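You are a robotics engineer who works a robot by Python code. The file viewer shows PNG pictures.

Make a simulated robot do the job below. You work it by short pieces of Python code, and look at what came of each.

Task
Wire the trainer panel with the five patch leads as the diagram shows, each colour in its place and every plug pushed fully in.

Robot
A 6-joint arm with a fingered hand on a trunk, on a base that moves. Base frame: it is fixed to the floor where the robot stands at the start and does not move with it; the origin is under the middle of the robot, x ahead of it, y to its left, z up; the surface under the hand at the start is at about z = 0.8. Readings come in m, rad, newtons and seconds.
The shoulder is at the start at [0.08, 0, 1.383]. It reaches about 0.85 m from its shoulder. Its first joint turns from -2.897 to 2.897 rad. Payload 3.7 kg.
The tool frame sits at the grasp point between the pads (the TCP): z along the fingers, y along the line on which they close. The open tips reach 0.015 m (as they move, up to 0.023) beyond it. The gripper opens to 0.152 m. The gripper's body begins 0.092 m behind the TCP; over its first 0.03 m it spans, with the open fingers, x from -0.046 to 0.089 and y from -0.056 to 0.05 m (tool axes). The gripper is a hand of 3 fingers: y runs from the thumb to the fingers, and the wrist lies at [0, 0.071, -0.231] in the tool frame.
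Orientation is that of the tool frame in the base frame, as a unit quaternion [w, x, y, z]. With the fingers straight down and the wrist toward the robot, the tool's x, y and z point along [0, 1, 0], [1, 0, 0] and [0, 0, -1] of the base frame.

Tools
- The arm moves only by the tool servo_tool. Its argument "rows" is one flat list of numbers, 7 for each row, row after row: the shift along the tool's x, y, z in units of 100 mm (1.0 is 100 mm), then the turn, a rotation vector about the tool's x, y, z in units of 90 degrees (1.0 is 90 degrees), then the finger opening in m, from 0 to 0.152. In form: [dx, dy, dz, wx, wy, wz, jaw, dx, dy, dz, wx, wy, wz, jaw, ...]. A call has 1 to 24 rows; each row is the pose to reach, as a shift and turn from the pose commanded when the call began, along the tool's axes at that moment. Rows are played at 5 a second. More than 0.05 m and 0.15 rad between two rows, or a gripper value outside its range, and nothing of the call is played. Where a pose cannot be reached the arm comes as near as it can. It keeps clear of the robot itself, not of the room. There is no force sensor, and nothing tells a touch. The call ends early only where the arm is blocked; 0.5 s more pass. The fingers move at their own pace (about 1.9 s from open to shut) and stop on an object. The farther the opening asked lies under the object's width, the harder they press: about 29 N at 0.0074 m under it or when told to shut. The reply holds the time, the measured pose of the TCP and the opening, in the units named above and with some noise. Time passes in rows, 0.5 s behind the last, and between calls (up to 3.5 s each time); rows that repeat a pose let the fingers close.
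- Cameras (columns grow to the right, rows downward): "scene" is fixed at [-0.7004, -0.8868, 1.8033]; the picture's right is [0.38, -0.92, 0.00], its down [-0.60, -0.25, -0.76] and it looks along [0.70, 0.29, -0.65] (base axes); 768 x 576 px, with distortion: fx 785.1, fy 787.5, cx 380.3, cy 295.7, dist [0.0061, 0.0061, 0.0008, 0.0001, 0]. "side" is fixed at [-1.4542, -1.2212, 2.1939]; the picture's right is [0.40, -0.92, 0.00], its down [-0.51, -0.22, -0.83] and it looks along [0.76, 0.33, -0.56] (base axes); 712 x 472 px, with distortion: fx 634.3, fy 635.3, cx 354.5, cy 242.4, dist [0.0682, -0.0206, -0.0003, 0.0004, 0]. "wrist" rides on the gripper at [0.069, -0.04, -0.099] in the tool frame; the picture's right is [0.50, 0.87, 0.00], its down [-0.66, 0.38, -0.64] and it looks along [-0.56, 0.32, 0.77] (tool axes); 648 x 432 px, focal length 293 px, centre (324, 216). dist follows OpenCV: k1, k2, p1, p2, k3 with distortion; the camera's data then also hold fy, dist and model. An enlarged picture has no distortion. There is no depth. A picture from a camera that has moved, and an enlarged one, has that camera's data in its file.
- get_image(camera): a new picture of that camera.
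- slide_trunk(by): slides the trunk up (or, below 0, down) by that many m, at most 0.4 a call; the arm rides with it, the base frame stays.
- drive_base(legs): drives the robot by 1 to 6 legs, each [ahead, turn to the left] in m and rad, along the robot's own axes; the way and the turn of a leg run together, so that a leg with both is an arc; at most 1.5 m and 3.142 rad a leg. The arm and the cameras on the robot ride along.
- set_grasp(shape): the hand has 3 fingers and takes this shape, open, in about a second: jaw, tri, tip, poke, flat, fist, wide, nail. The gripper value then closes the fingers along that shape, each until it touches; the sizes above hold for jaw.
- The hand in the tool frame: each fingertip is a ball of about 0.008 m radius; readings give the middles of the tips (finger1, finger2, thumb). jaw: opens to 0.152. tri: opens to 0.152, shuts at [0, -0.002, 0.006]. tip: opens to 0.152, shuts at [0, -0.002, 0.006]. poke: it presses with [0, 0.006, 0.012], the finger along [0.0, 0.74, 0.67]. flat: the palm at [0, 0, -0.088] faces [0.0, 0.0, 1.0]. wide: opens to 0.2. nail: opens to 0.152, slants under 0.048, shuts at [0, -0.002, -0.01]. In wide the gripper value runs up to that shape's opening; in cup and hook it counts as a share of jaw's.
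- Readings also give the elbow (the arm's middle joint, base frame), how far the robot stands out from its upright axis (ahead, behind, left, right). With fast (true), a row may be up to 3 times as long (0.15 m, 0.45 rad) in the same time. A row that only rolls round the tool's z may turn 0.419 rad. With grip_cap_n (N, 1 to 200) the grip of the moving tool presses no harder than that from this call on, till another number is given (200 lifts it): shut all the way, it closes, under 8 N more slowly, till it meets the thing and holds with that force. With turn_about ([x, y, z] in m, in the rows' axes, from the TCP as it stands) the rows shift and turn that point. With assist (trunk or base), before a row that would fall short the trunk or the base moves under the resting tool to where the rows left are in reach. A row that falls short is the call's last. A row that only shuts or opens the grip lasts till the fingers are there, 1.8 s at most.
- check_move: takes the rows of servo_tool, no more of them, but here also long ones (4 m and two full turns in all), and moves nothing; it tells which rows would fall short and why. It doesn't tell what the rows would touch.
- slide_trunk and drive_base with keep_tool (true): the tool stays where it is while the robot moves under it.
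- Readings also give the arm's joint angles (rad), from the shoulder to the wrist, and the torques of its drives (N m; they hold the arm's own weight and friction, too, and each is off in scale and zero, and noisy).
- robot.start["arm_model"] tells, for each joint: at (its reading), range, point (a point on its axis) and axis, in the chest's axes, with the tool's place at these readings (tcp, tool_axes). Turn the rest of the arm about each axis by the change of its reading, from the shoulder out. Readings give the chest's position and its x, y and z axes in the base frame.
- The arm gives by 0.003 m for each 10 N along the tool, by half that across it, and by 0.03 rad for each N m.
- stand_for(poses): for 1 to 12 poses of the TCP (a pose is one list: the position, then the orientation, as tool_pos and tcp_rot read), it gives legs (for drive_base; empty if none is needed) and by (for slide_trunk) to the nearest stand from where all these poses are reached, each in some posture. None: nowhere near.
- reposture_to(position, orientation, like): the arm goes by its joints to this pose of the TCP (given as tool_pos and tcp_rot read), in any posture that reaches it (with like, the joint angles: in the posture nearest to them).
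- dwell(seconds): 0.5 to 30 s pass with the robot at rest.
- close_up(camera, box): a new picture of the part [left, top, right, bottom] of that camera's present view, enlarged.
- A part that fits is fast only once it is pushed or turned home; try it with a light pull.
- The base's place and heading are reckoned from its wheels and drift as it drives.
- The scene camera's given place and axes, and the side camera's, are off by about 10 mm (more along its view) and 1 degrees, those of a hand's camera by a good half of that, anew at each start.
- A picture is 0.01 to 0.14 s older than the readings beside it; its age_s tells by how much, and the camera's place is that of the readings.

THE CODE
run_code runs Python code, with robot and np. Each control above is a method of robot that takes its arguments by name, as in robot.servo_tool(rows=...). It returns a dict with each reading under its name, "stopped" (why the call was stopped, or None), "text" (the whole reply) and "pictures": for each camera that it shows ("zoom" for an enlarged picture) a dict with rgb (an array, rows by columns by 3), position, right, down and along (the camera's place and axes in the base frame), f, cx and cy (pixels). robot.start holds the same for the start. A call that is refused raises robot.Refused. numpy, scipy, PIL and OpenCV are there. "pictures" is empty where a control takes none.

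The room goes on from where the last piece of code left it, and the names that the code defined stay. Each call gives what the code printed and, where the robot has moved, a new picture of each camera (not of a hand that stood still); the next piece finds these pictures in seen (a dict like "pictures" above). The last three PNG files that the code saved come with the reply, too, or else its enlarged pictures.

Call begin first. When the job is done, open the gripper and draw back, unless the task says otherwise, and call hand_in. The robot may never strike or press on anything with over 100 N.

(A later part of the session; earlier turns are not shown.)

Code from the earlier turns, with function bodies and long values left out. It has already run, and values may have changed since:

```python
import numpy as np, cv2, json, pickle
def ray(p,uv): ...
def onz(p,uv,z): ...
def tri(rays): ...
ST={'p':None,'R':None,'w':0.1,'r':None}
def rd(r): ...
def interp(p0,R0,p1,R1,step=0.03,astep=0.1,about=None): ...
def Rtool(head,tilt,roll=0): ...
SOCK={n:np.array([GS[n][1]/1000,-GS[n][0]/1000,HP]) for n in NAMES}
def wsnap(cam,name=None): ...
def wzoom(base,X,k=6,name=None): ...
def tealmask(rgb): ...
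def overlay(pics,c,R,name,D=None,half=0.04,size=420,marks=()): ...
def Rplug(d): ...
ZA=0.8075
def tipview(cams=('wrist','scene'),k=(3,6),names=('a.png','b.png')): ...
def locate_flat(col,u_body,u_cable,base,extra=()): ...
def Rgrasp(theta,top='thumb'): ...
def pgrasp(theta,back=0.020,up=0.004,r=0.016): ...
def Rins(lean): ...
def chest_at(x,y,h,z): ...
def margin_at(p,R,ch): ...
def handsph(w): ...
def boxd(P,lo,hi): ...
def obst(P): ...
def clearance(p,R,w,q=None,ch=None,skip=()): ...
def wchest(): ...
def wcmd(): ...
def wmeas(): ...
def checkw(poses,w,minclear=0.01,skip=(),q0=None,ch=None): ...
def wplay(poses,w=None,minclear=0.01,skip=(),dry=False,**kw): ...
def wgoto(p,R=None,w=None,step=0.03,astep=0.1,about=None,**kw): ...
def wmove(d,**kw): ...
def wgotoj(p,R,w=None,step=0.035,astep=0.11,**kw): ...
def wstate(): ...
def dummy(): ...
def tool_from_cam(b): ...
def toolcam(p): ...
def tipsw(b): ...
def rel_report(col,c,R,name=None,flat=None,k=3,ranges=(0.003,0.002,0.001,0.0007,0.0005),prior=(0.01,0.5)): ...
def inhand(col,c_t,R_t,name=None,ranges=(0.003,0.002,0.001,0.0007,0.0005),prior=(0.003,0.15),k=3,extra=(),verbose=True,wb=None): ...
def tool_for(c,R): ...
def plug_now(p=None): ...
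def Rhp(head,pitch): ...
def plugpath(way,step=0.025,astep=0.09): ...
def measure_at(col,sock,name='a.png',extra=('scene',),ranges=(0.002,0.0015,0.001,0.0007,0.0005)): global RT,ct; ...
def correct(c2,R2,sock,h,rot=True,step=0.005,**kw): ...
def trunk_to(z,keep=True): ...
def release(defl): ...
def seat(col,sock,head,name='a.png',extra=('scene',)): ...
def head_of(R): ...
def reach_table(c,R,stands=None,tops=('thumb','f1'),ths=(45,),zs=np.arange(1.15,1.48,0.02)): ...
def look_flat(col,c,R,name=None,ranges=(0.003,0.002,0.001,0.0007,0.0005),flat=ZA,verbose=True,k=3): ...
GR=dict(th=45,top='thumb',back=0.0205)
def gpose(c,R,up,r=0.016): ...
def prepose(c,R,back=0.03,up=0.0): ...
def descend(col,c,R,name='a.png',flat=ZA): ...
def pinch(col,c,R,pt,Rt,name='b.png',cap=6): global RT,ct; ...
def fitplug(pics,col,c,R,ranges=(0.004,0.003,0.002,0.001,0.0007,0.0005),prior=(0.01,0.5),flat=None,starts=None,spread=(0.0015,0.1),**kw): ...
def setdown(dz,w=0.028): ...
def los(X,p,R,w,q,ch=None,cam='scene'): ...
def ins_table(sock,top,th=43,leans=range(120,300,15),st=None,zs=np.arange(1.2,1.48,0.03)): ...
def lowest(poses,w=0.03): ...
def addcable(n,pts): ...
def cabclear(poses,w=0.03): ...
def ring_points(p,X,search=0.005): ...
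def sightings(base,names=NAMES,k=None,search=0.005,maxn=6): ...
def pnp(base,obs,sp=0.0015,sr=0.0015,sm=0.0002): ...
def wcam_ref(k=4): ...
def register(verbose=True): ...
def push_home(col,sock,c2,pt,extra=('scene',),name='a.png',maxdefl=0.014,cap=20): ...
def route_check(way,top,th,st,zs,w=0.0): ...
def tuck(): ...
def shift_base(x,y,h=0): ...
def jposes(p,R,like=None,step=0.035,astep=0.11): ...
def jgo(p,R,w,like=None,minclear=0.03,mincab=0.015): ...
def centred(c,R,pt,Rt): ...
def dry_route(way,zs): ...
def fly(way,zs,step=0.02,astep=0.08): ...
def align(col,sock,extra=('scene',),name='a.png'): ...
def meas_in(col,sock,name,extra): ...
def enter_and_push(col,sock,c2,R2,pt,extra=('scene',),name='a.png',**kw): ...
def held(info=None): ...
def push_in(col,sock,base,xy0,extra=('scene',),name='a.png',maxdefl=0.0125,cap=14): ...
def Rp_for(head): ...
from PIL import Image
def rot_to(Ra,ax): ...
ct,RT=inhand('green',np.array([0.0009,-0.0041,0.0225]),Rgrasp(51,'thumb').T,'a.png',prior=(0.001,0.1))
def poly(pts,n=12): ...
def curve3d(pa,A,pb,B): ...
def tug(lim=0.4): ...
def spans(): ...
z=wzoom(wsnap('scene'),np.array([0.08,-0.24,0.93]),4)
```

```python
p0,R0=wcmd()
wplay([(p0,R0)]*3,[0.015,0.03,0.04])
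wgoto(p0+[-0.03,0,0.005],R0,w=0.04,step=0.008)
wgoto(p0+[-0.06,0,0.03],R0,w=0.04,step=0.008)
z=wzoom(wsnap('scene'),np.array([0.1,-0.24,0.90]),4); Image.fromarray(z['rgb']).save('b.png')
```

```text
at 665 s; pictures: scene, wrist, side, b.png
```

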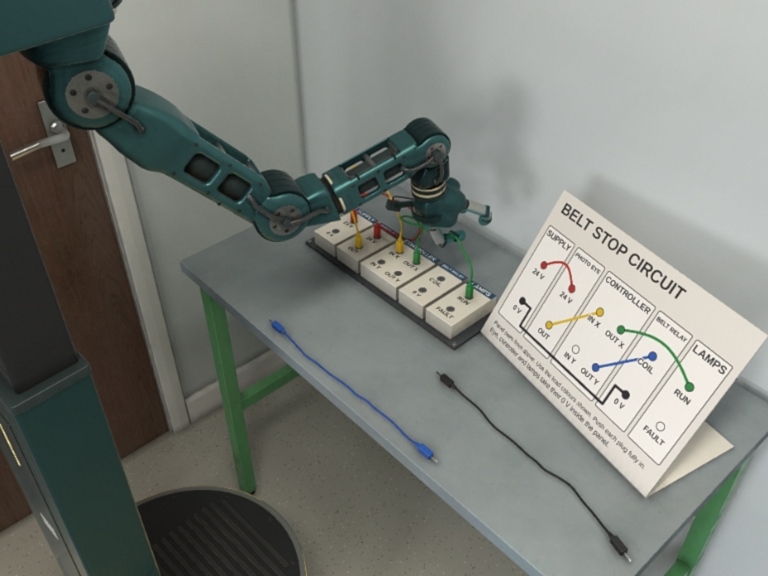

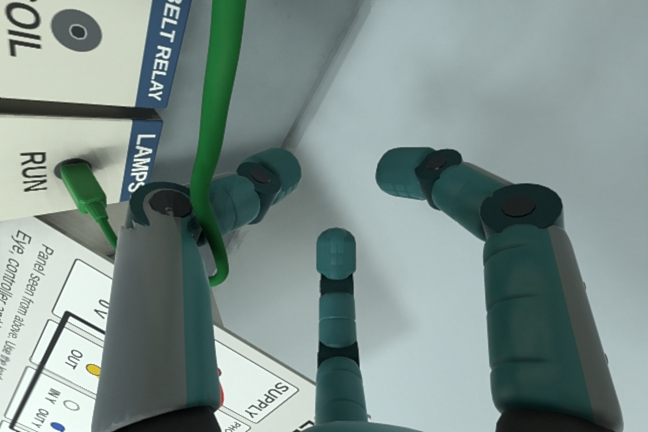

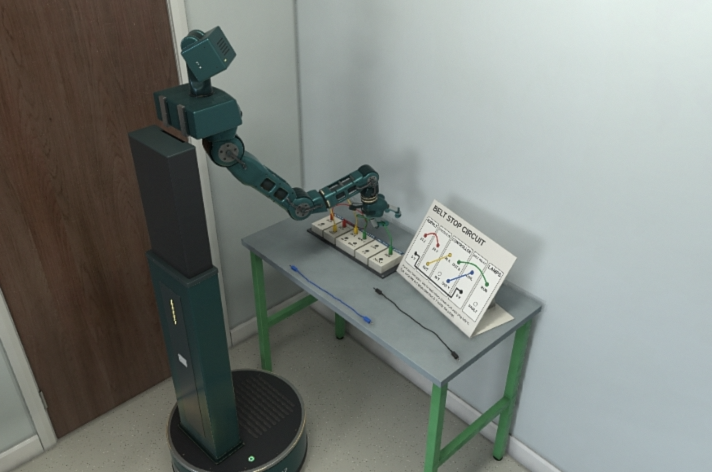

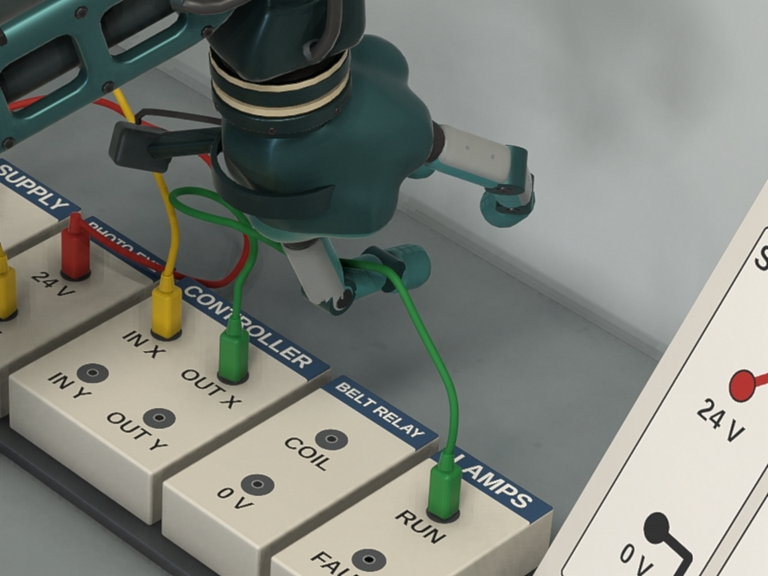

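```python
trunk_to(1.41)
tq0=np.array(ST['r']['joint torques'])
for P_,tl in (([0.085,-0.268,0.935],40),([0.06,-0.268,0.915],34),([0.04,-0.268,0.91],32)):
    P=interp(*wcmd(),np.array(P_),Rtool(5,tl),0.01,0.06); print(checkw(P,0.05),cabclear(P,0.05))
    wgoto(P_,Rtool(5,tl),w=0.05,step=0.008,astep=0.06)
    tug()
z=wzoom(wsnap('scene'),np.array([0.05,-0.24,0.90]),4); Image.fromarray(z['rgb']).save('b.png')
```

```text
{'ok': True, 'margin': 0.28, 'slack': 0.055, 'jump': 0.04, 'clear': (0.0493, 'thtip', 'plug_run'), 'q': array([ 0.377 ,  0.6274,  0.    ,  1.098 , -0.0001, -1.7255, -0.4136])} (0.093, 'cam', 'yel')
[ 0.085 -0.268  0.935] [ 0.18 13.43  0.36  3.26  0.13  0.05  0.  ]
{'ok': True, 'margin': 0.22, 'slack': 0.052, 'jump': 0.04, 'clear': (0.0379, 'thtip', 'panel'), 'q': array([ 0.3753,  0.6149,  0.    ,  1.0781, -0.0429, -1.7888, -0.4192])} (0.088, 'f1mid', 'yel')
[ 0.06  -0.268  0.915] [-0.6  12.93  0.26  2.89  0.08 -0.09  0.04]
{'ok': True, 'margin': 0.16, 'slack': 0.055, 'jump': 0.04, 'clear': (0.0317, 'f2tip', 'plug_run'), 'q': array([ 0.3821,  0.5722,  0.    ,  1.1455, -0.0588, -1.8452, -0.431 ])} (0.086, 'f1mid', 'yel')
[ 0.04  -0.268  0.91 ] [-0.39 12.53  0.36  3.2   0.08 -0.07  0.02]
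at 670 s; pictures: scene, wrist, side, b.png
```

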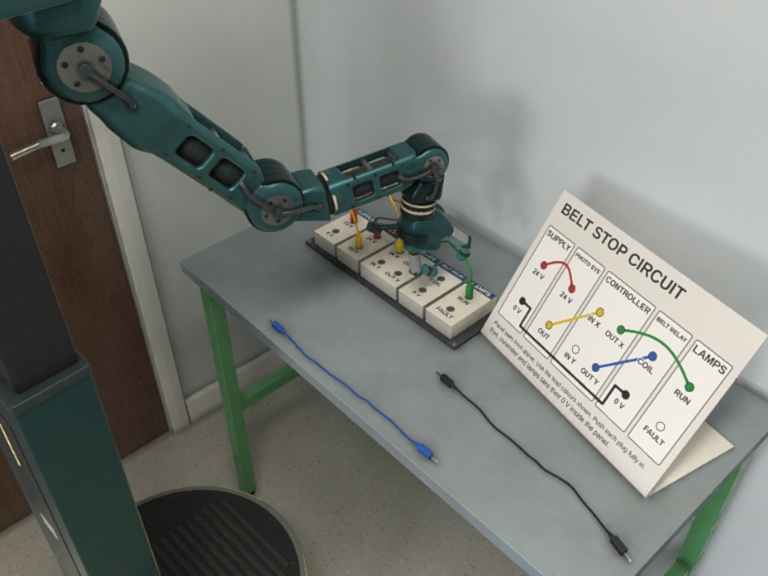

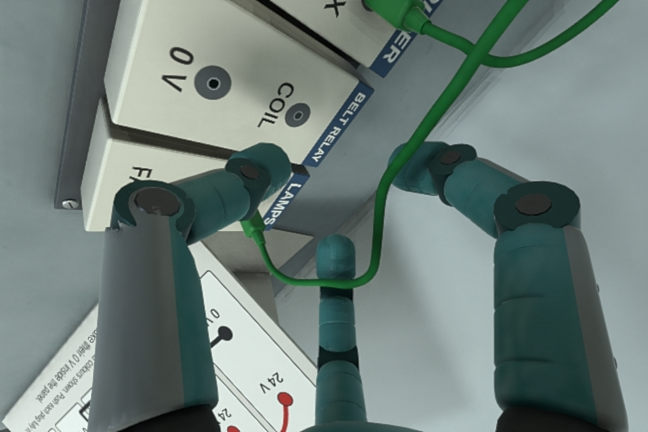

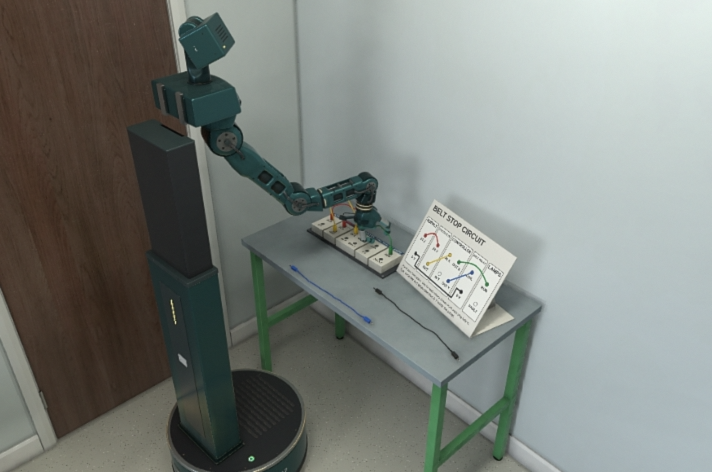

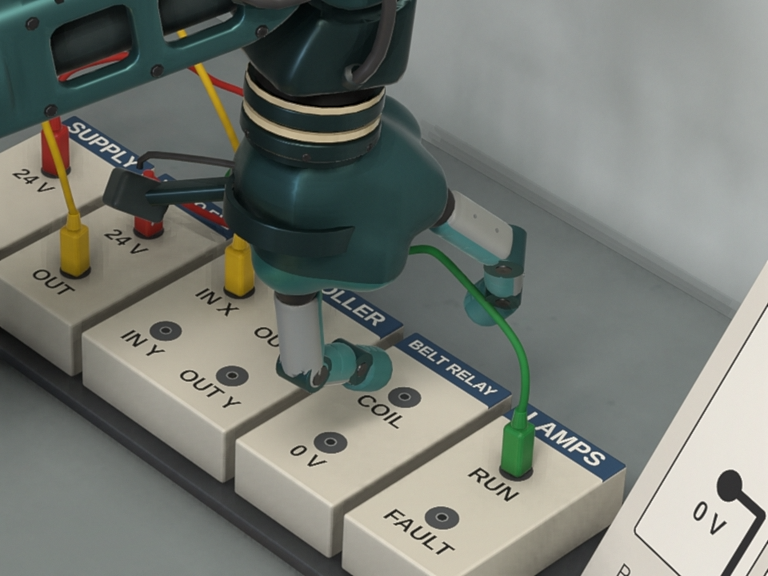

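```python
wb=wcam_ref(); pt,Rt=tool_from_cam(wb); print(pt)
A=[(412,250),(432,252),(450,263),(470,283),(490,305),(512,335),(525,370)]
B=[(515,0),(480,50),(440,105),(403,155),(383,190),(378,230),(375,265),(362,280),(330,283),(295,282),(270,268),(259,240)]
curve3d(z,A,wb,B)
print(np.round(tipsw(wb),3))
```

```text
[ 0.0426 -0.2637  0.9092]
(412, 250) [(58, [0.106, -0.205, 0.875]), (173, [0.044, -0.262, 0.937]), (192, [0.04, -0.265, 0.941])]
(432, 252) [(58, [0.121, -0.205, 0.867]), (173, [0.052, -0.267, 0.935]), (191, [0.048, -0.27, 0.939])]
(450, 263) [(73, [0.116, -0.223, 0.872]), (149, [0.067, -0.265, 0.92]), (216, [0.049, -0.281, 0.938])]
(470, 283) [(233, [0.051, -0.292, 0.932])]
(490, 305) [(248, [0.053, -0.304, 0.925])]
(512, 335) [(267, [0.053, -0.318, 0.916])]
(525, 370) [(290, [0.052, -0.329, 0.902])]
[[ 0.057 -0.233  0.913]
 [ 0.062 -0.291  0.913]
 [ 0.018 -0.266  0.887]]
at 670 s; pictures: 2281_zoom.png, 2282_zoom.png, 2283_zoom.png
```

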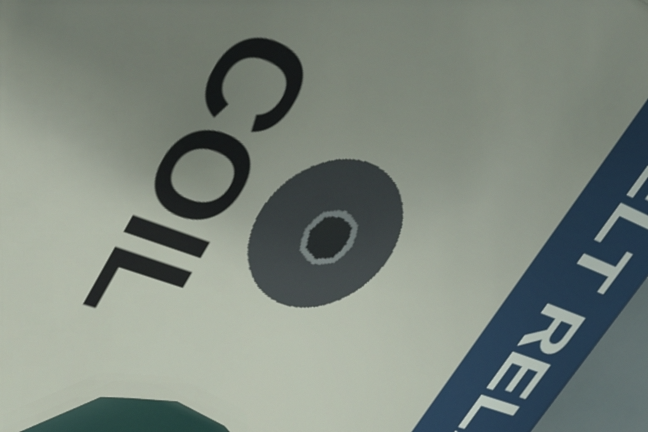

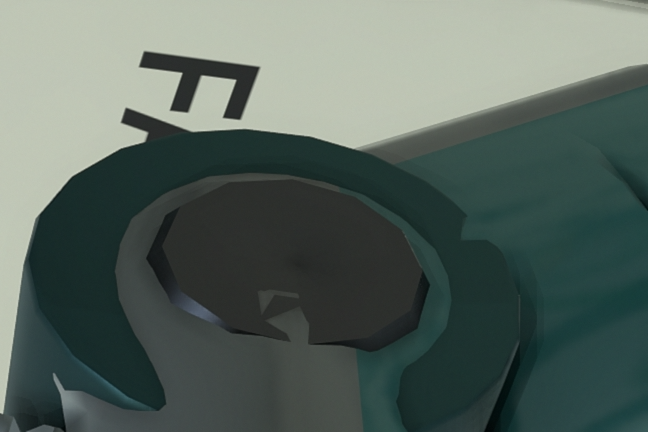

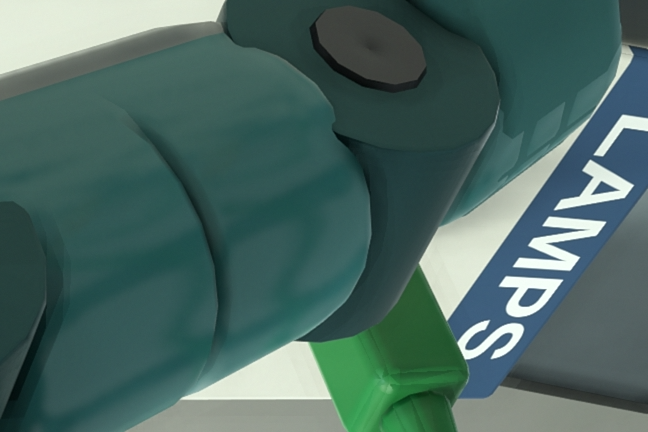

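```python
p0,R0=wcmd()
wgoto(p0+[0.012,0,0.0],Rtool(0,34),w=0.065,step=0.008)
wgoto(p0+[0.016,0,0.04],Rtool(0,38),w=0.065,step=0.008)
wgoto(p0+[0.005,0,0.07],Rtool(0,45),w=0.065,step=0.01)
trunk_to(1.46)
wgoto(p0+[-0.05,0,0.1],Rtool(0,54),w=0.065,step=0.015)
wgoto([-0.12,-0.2,1.0],Rtool(-5,57),w=0.05)
z=wzoom(wsnap('scene'),np.array([0.05,-0.24,0.90]),4); Image.fromarray(z['rgb']).save('b.png')
```

```text
at 678 s; pictures: scene, wrist, side, b.png
```

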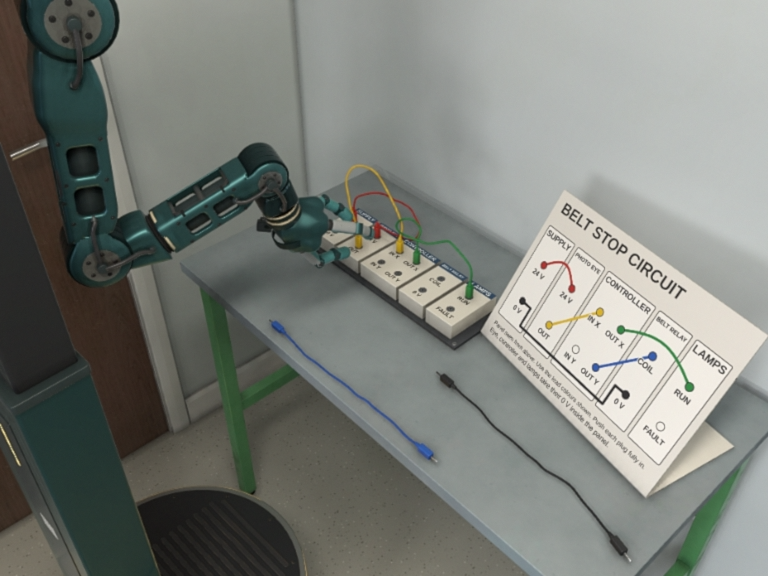

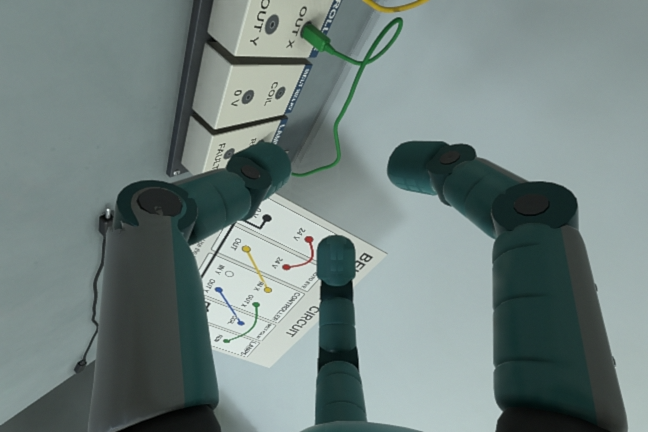

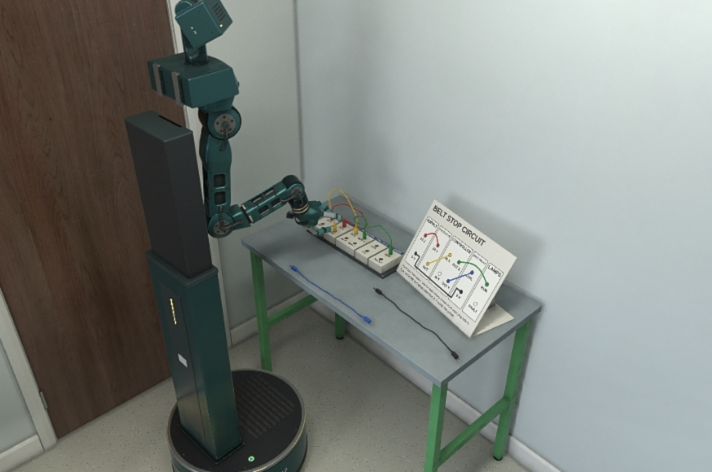

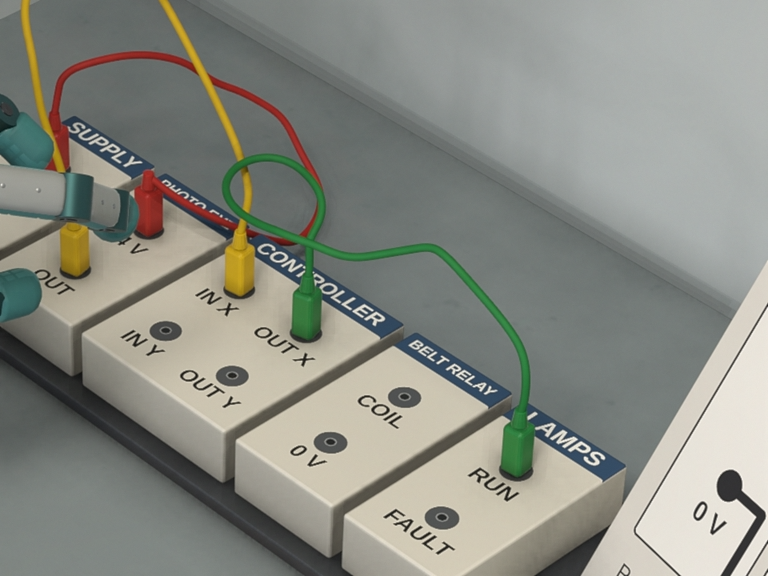

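```python
wb=wcam_ref()
A=[(310,262),(321,205),(305,175),(270,157),(235,170),(226,192),(260,222),(310,243),(360,257),(400,252),(432,246),(470,283),(512,335),(525,370)]
B=[(330,48),(350,60),(366,61),(385,48),(400,30),(399,18),(388,22),(375,42),(360,70),(345,105),(335,128),(338,155),(330,165),(295,174)]
curve3d(z,A,wb,B)
sb=wsnap('scene')
c,R,info,pics=locate_flat('blue',(425,452),(412,443),sb)
print(c,head_of(R),info); overlay(pics,c,R,'a.png')
reach_table(c,R)
```

```text
(310, 262) [(14, [0.053, -0.187, 0.884]), (363, [-0.01, -0.249, 0.951])]
(321, 205) [(64, [0.068, -0.179, 0.907]), (220, [0.073, -0.174, 0.902])]
(305, 175) [(92, [0.073, -0.162, 0.914]), (175, [0.089, -0.147, 0.898])]
(270, 157) [(119, [0.066, -0.145, 0.919]), (122, [0.066, -0.144, 0.918])]
(235, 170) [(105, [0.038, -0.15, 0.927]), (160, [0.048, -0.139, 0.917])]
(226, 192) [(78, [0.021, -0.161, 0.928]), (198, [0.031, -0.151, 0.918])]
(260, 222) [(46, [0.03, -0.176, 0.914]), (246, [0.021, -0.184, 0.923])]
(310, 243) [(28, [0.054, -0.186, 0.895]), (276, [0.025, -0.215, 0.926]), (327, [0.001, -0.238, 0.95]), (332, [-0.001, -0.24, 0.952])]
(360, 257) [(21, [0.081, -0.194, 0.877]), (297, [0.036, -0.237, 0.924]), (302, [0.034, -0.239, 0.926]), (355, [0.013, -0.258, 0.947])]
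(400, 252) [(26, [0.104, -0.199, 0.872]), (282, [0.064, -0.236, 0.912]), (320, [0.042, -0.256, 0.934]), (338, [0.035, -0.263, 0.941])]
(432, 246) [(31, [0.123, -0.204, 0.868]), (268, [0.09, -0.233, 0.901])]
(470, 283) [(11, [0.144, -0.212, 0.839]), (365, [0.052, -0.291, 0.931])]
(512, 335) [(380, [0.056, -0.316, 0.913])]
(525, 370) []
[-0.2435 -0.5249  0.8075] -90.17880322519699 {'n': [149], 'med': 0.28, 'in': 128}
[-0.56 -0.12  2.9 ] thumb45 1.01@1.37 (0.0115, 'f2mid', 'table') | f145 1.06@1.45 (0.0115, 'thmid', 'table')
at 678 s; pictures: a.png
```

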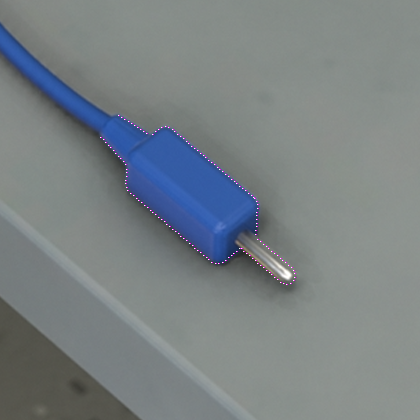

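```python
addcable('grn',[(0.05,-0.189,0.88),(0.068,-0.179,0.907),(0.073,-0.162,0.914),(0.066,-0.145,0.919),(0.045,-0.14,0.918),(0.028,-0.153,0.92),(0.021,-0.184,0.923),(0.025,-0.215,0.926),(0.036,-0.237,0.925),(0.046,-0.268,0.94),(0.052,-0.291,0.931),(0.056,-0.316,0.913),(0.05,-0.33,0.88)])
GR.update(top='thumb',th=45,dyaw=0,back=0.0205)
p,Rg=prepose(c,R,0.03,0.005)
jgo(p+[0,0,0.10],Rg,0.03)
trunk_to(1.37)
wgoto(p,Rg,w=0.03)
c,R,pt,Rt=look_flat('blue',c,R,'a.png',ranges=(0.005,0.003,0.002,0.001,0.0007))
```

```text
cable (0.13, 'f1tip', 'grn') lowest 0.903
{'ok': True, 'margin': 0.4, 'slack': 0.12, 'jump': 0.09, 'clear': (0.1012, 'f1tip', 'table'), 'q': array([ 0.6315, -0.0426,  0.    ,  1.5255, -1.524 , -0.989 , -1.5229])}
plug [-0.2425 -0.5247  0.8072] head -89.8 up [-0.002  0.001  1.   ] {'n': [119], 'med': 0.24, 'in': 106} tips [[-48.9, -16.3, 26.6], [-48.6, 24.1, 26.0], [-24.3, 4.1, 50.6]]
at 686 s; pictures: scene, wrist, side, a.png
```

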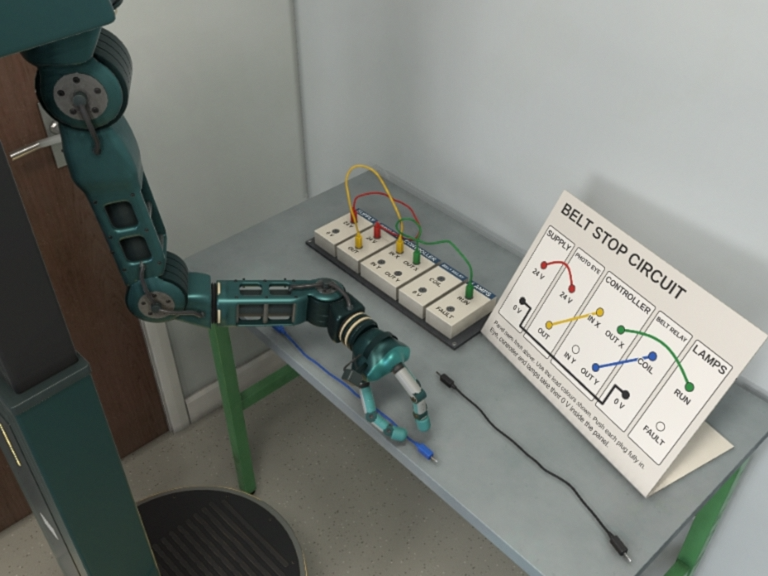

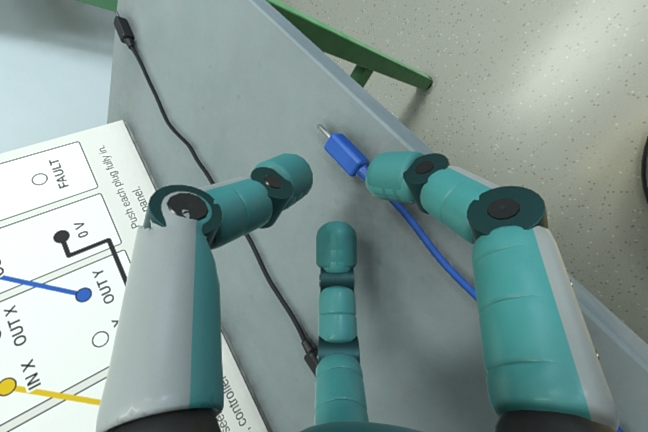

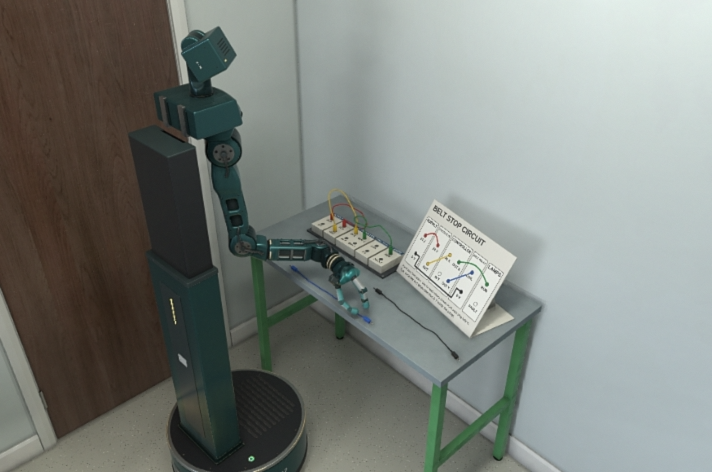

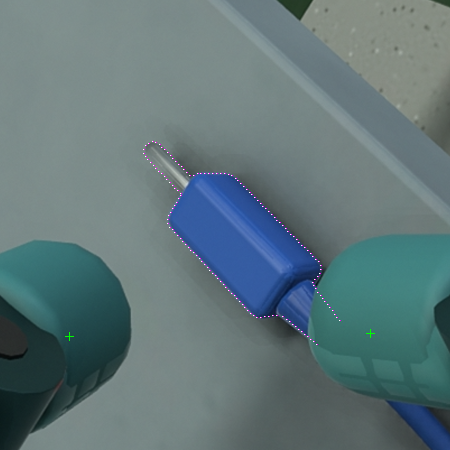

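```python
c,R,pt,Rt=descend('blue',c,R)
print(centred(c,R,pt,Rt))
if centred(c,R,pt,Rt):
    pinch('blue',c,R,pt,Rt,cap=7)
```

```text
plug [-0.2425 -0.5247  0.8071] head -89.8 up [-0.002  0.001  1.   ] {'n': [118], 'med': 0.25, 'in': 107} tips [[-48.9, -16.3, 26.6], [-48.6, 24.1, 26.0], [-24.3, 4.1, 50.6]]
plug [-0.2406 -0.525   0.8073] head -89.9 up [-0.001  0.     1.   ] {'n': [120], 'med': 0.35, 'in': 106} tips [[-22.9, -17.1, 11.5], [-22.0, 19.6, 11.4], [0.9, 0.6, 34.0]]
plug [-0.2418 -0.5256  0.8078] head -90.0 up [-0.001  0.001  1.   ] {'n': [130], 'med': 0.36, 'in': 108} tips [[-23.5, -17.9, 3.6], [-22.8, 18.9, 3.5], [0.2, -0.0, 26.1]]
True
plug [-0.2413 -0.526   0.8076] head -90.1 up [-0.001 -0.     1.   ] {'n': [89], 'med': 0.37, 'in': 73} tips [[-19.8, -14.0, 2.3], [-19.6, 16.4, 3.4], [-1.9, 1.2, 21.1]]
in hand c [ 2.  -4.4 21.5] ax [ 0.0308 -0.6633  0.7478] tilt from z 41.6 tip [  2.4 -13.8  32.2] {'n': [60], 'med': 0.12, 'in': 56} w 0.0061
  tips in plug frame mm [[-19.1, -11.1, 2.1], [-19.8, 13.1, 1.3], [-13.1, 1.3, 11.0]]
at 693 s; pictures: scene, wrist, side, a.png, b.png
```

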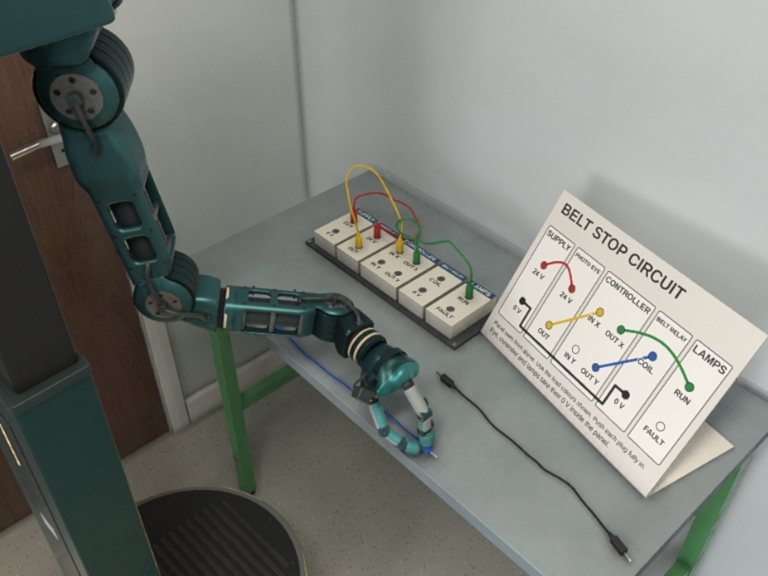

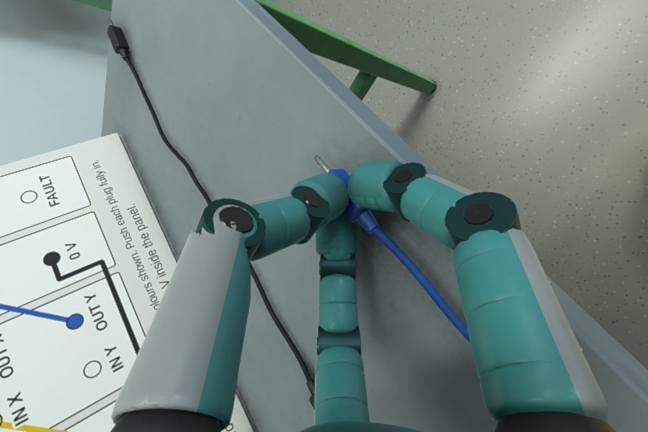

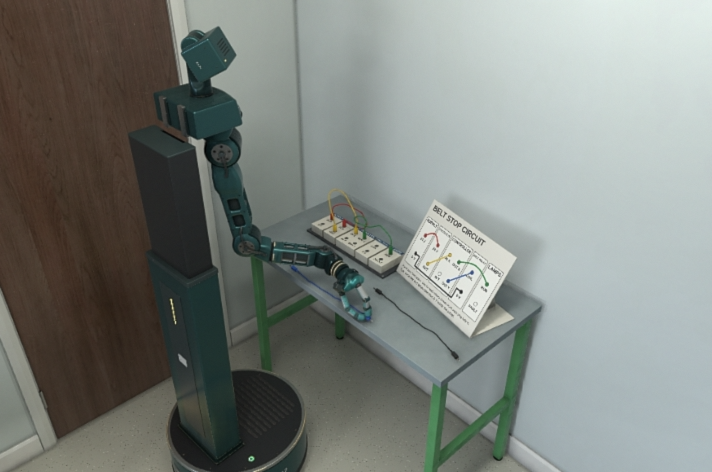

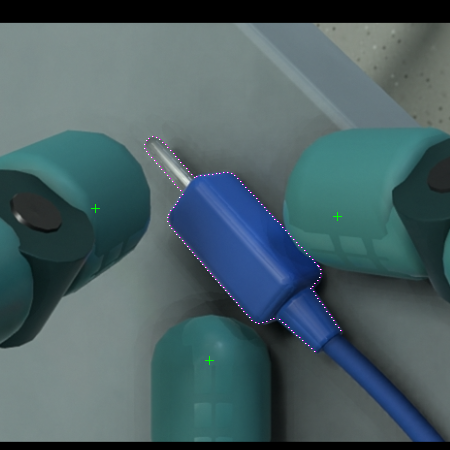

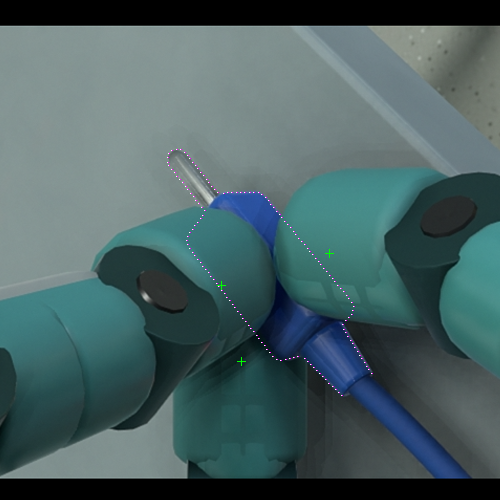

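```python
way=[(np.array([-0.21,-0.525,0.86]),Rhp(-88,0)),(np.array([-0.15,-0.53,0.94]),Rhp(-82,0)),(np.array([-0.12,-0.51,1.04]),Rhp(-78,-5)),(np.array([-0.12,-0.475,1.14]),Rhp(-75,-10)),(np.array([-0.132,-0.44,1.235]),Rhp(-75,-10))]
zs=[1.37,1.37,1.47,1.47,1.47]
if dry_route(way,zs):
    fly(way[:3],zs[:3],step=0.015)
    ct,RT=inhand('blue',ct,RT,'a.png',prior=(0.001,0.1))
```

```text
[-0.21 -0.52  0.86] 1.37 m 1.08 sl 0.094 j 0.03 (0.0261, 'f2mid', 'table') [ 0.6  0.   0.   1.4 -1.6 -0.9 -1.5] (0.207, 'wrist', 'grn')
[-0.15 -0.53  0.94] 1.37 m 0.93 sl 0.103 j 0.06 (0.0595, 'f2mid', 'table') [ 0.6  0.1  0.   1.6 -1.4 -0.9 -1.9] (0.202, 'wrist', 'grn')
[-0.12 -0.51  1.04] 1.47 m 1.0 sl 0.067 j 0.07 (0.1395, 'f2mid', 'table') [ 0.5  0.1  0.   1.6 -1.6 -0.9 -1.7] (0.205, 'wrist', 'grn')
[-0.12 -0.48  1.14] 1.47 m 0.64 sl 0.127 j 0.07 (0.1818, 'f2mid', 'card') [ 0.4  0.1  0.   1.9 -1.4 -0.9 -2. ] (0.221, 'f2pip', 'grn')
[-0.13 -0.44  1.24] 1.47 m 0.32 sl 0.201 j 0.07 (0.2301, 'f2mid', 'card') [ 0.3  0.1  0.   2.2 -1.2 -1.1 -2.5] (0.268, 'f2pip', 'grn')
in hand c [ 1.5 -4.2 22.5] ax [ 0.0386 -0.6655  0.7454] tilt from z 41.8 tip [  2.1 -13.7  33.1] {'n': [68], 'med': 0.15, 'in': 66} w 0.0056
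  tips in plug frame mm [[-19.6, -11.6, 3.1], [-20.7, 12.1, 1.9], [-12.7, 1.6, 13.0]]
at 700 s; pictures: scene, wrist, side, a.png
```

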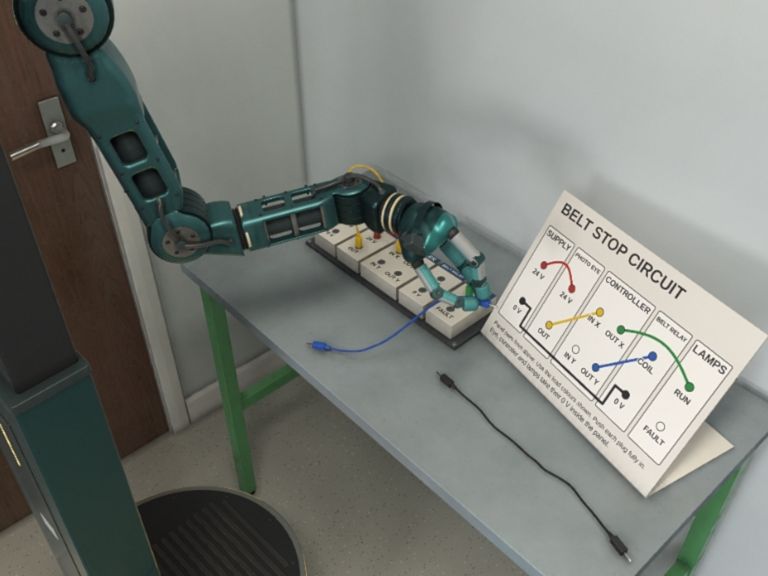

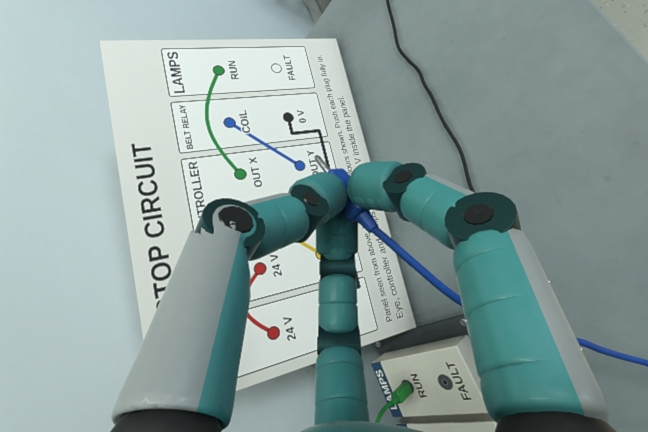

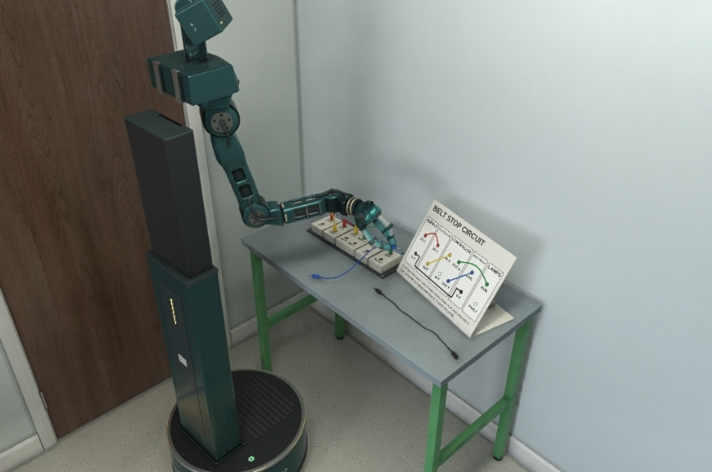

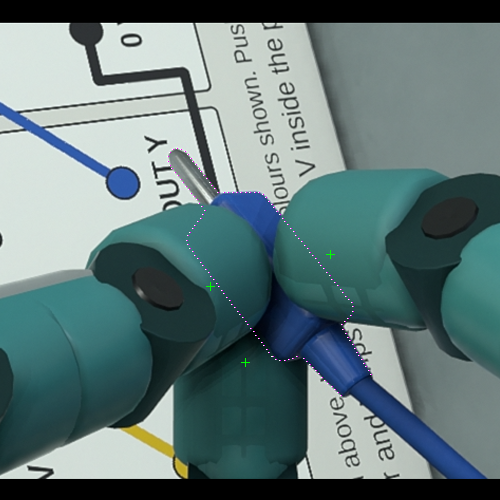

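```python
fly(way[3:],zs[3:],step=0.012); rd(robot.dwell(seconds=2))
sb=wsnap('scene'); z=wzoom(sb,np.array([-0.16,-0.31,0.87]),4); Image.fromarray(z['rgb']).save('b.png')
```

```text
at 707 s; pictures: scene, wrist, side, b.png
```

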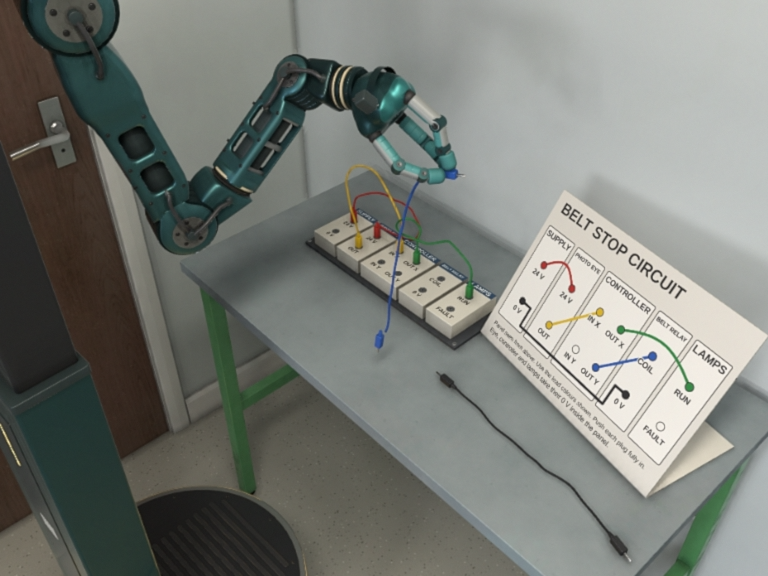

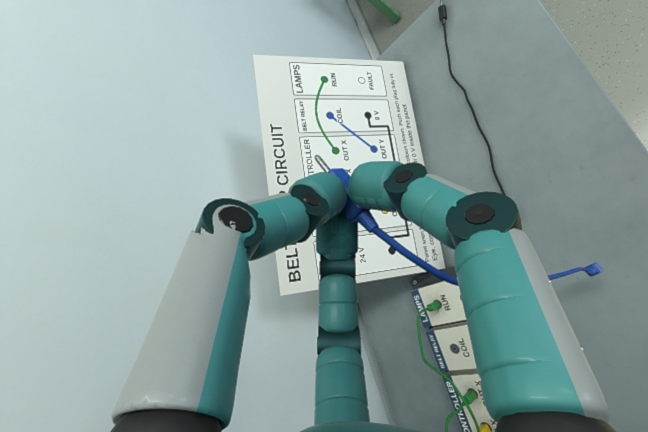

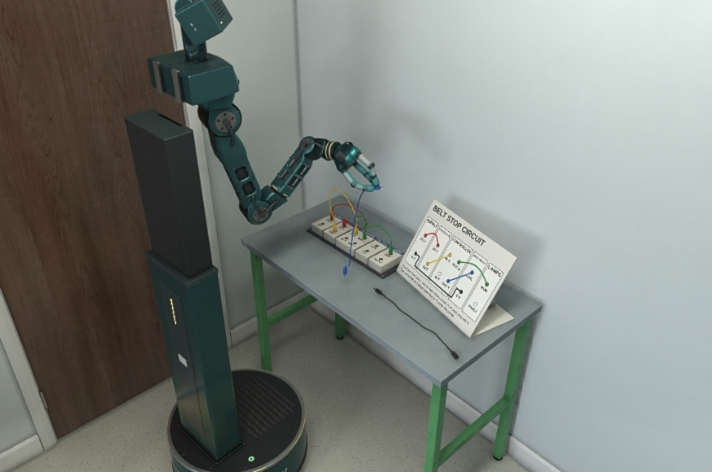

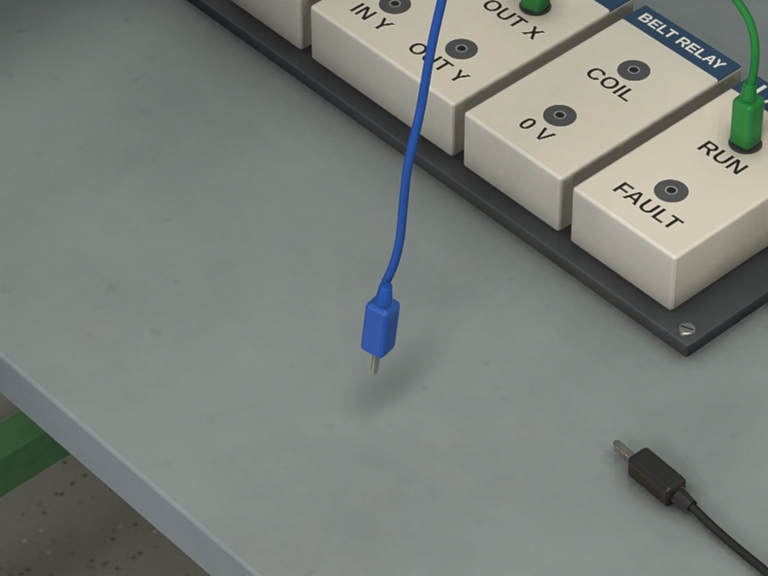

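```python
wb=wsnap('wrist')
X=tri([ray(sb,(379.5,339.5)),ray(wb,(594,269))]); print(X)
print(plug_now()[0]); print(onz(sb,(446,381),ZA)); dummy()
```

```text
(array([-0.1702, -0.3285,  0.8749]), [0.00329596579629546, 0.003295965796295554])
[-0.132 -0.44   1.235]
[-0.1101 -0.4283  0.8075]
at 711 s; pictures: z.png
```

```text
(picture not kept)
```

```python
way=[(np.array([-0.102,-0.477,1.225]),Rhp(-75,-10))]
if dry_route(way,[1.47]): fly(way,[1.47],step=0.008); rd(robot.dwell(seconds=2))
way=[(np.array([-0.102,-0.477,1.186]),Rhp(-75,-10)),(np.array([-0.118,-0.435,1.16]),Rhp(-72,-10)),(np.array([-0.138,-0.385,1.115]),Rhp(-70,-5))]
zs=[1.47]*3
if dry_route(way,zs): fly(way,zs,step=0.01)
```

```text
[-0.1  -0.48  1.23] 1.47 m 0.31 sl 0.237 j 0.06 (0.2516, 'f2mid', 'card') [ 0.4  0.2  0.   2.1 -1.2 -1.  -2.4] (0.33, 'f2pip', 'grn')
[-0.1  -0.48  1.19] 1.47 m 0.48 sl 0.217 j 0.08 (0.2333, 'f2mid', 'card') [ 0.4  0.2  0.   2.  -1.3 -1.  -2.3] (0.297, 'f2pip', 'grn')
[-0.12 -0.44  1.16] 1.47 m 0.5 sl 0.217 j 0.05 (0.2333, 'f2mid', 'card') [ 0.3  0.   0.   2.1 -1.4 -1.  -2.2] (0.27, 'f2pip', 'grn')
[-0.14 -0.38  1.12] 1.47 m 0.46 sl 0.233 j 0.03 (0.2484, 'f2mid', 'card') [ 0.2 -0.1  0.   2.1 -1.4 -1.1 -2.1] (0.242, 'f2pip', 'grn')
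at 722 s; pictures: scene, wrist, side
```

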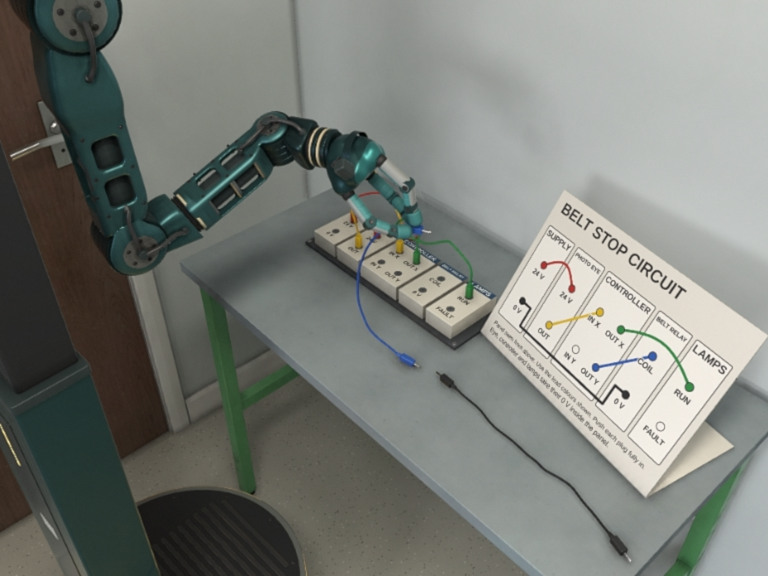

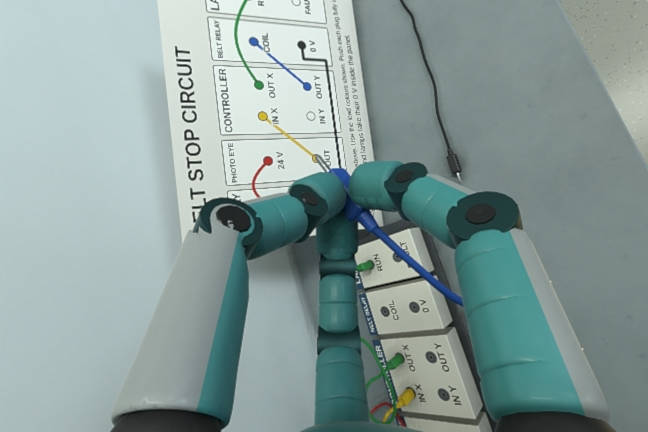

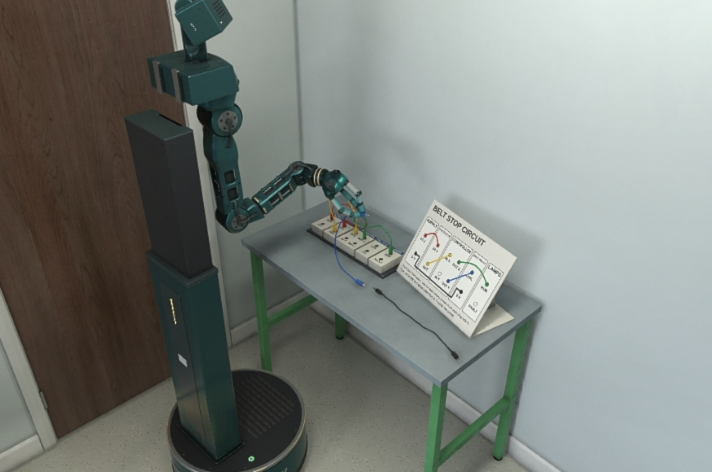

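```python
LEAN=-175; S=SOCK['coil']
way=[(np.array([-0.13,-0.32,1.02]),Rhp(-88,12)),(np.array([-0.10,-0.29,0.93]),Rhp(-110,42)),(np.array([-0.07,-0.275,0.885]),Rhp(-135,70)),(np.array([-0.03,-0.26,0.875]),Rhp(-165,88)),(np.array([0.0,-0.257,0.87]),Rhp(LEAN,90)),(S+[-0.003,-0.003,0.024],Rhp(LEAN,90))]
zs=[1.47,1.47,1.47,1.45,1.44,1.44]
if dry_route(way,zs): fly(way[:5],zs[:5])
```

```text
[-0.13 -0.32  1.02] 1.47 m 0.41 sl 0.163 j 0.09 (0.1989, 'f2mid', 'panel') [ 0.   0.1  0.   1.8 -1.3 -1.6 -1.9] (0.163, 'f2pip', 'grn')
[-0.1  -0.29  0.93] 1.47 m 0.23 sl 0.097 j 0.06 (0.1237, 'f2mid', 'panel') [ 0.2  0.4  0.   1.4 -0.8 -1.8 -1.6] (0.092, 'f2pip', 'grn')
[-0.07 -0.28  0.88] 1.47 m 0.23 sl 0.075 j 0.06 (0.087, 'f2mid', 'panel') [ 0.5  0.4  0.   1.2 -0.3 -1.7 -1.3] (0.077, 'f2pip', 'grn')
[-0.03 -0.26  0.88] 1.45 m 0.23 sl 0.087 j 0.07 (0.0597, 'thmid', 'panel') [ 0.5  0.3  0.   1.4 -0.  -1.6 -0.8] (0.063, 'f1dip', 'grn')
[ 0.   -0.26  0.87] 1.44 m 0.33 sl 0.094 j 0.08 (0.0372, 'thmid', 'panel') [ 0.4  0.3  0.   1.4 -0.  -1.6 -0.5] (0.033, 'f1dip', 'grn')
[ 0.05 -0.26  0.87] 1.44 m 0.4 sl 0.057 j 0.09 (0.0285, 'thmid', 'panel') [ 0.4  0.4  0.   1.1 -0.  -1.5 -0.5] (-0.005, 'f1mid', 'grn')
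at 734 s; pictures: scene, wrist, side
```

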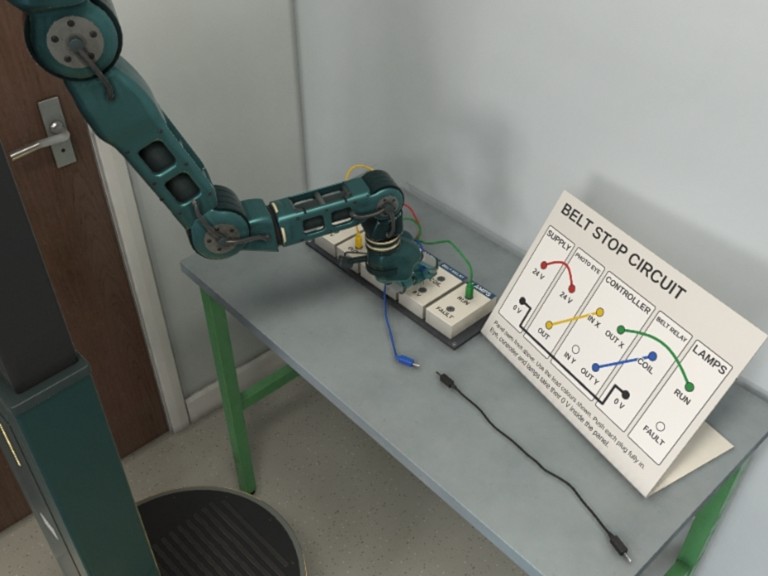

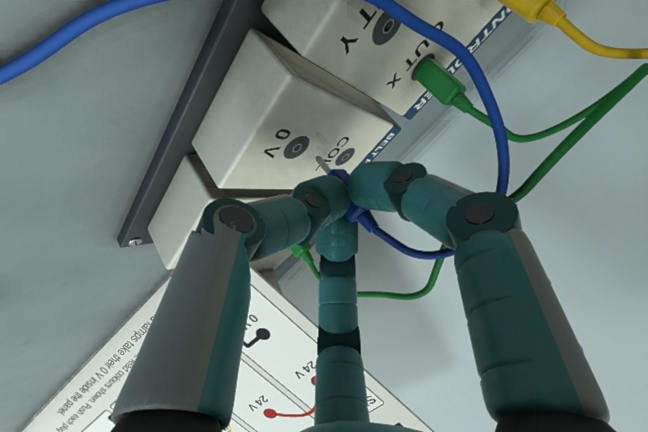

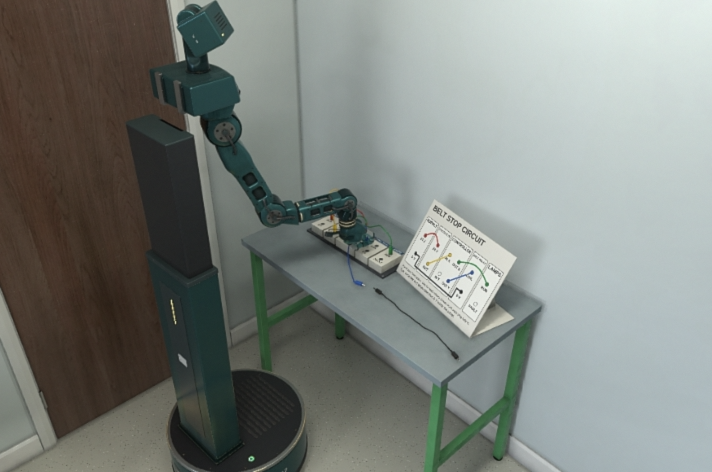

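```python
fly(way[5:],zs[5:],step=0.008)
c2,R2,pt,Rt=measure_at('blue','coil','a.png',('scene',))
```

```text
pnp 3 tip-sock [2.24 0.69 7.89] face-sock [ 1.44  0.94 22.16] ax [ 0.0561 -0.0178 -0.9983] {'n': [69, 27], 'med': 0.24, 'in': 79} ct [ 1.3 -3.1 22.9] tilt 38.9 tool-cmd [ 3.3  4.1 -2.3]
   tq [0.12, 10.58, 0.17, 3.59, 0.09, 0.06, 0.02] w 0.0072
at 735 s; pictures: scene, wrist, side, a.png
```

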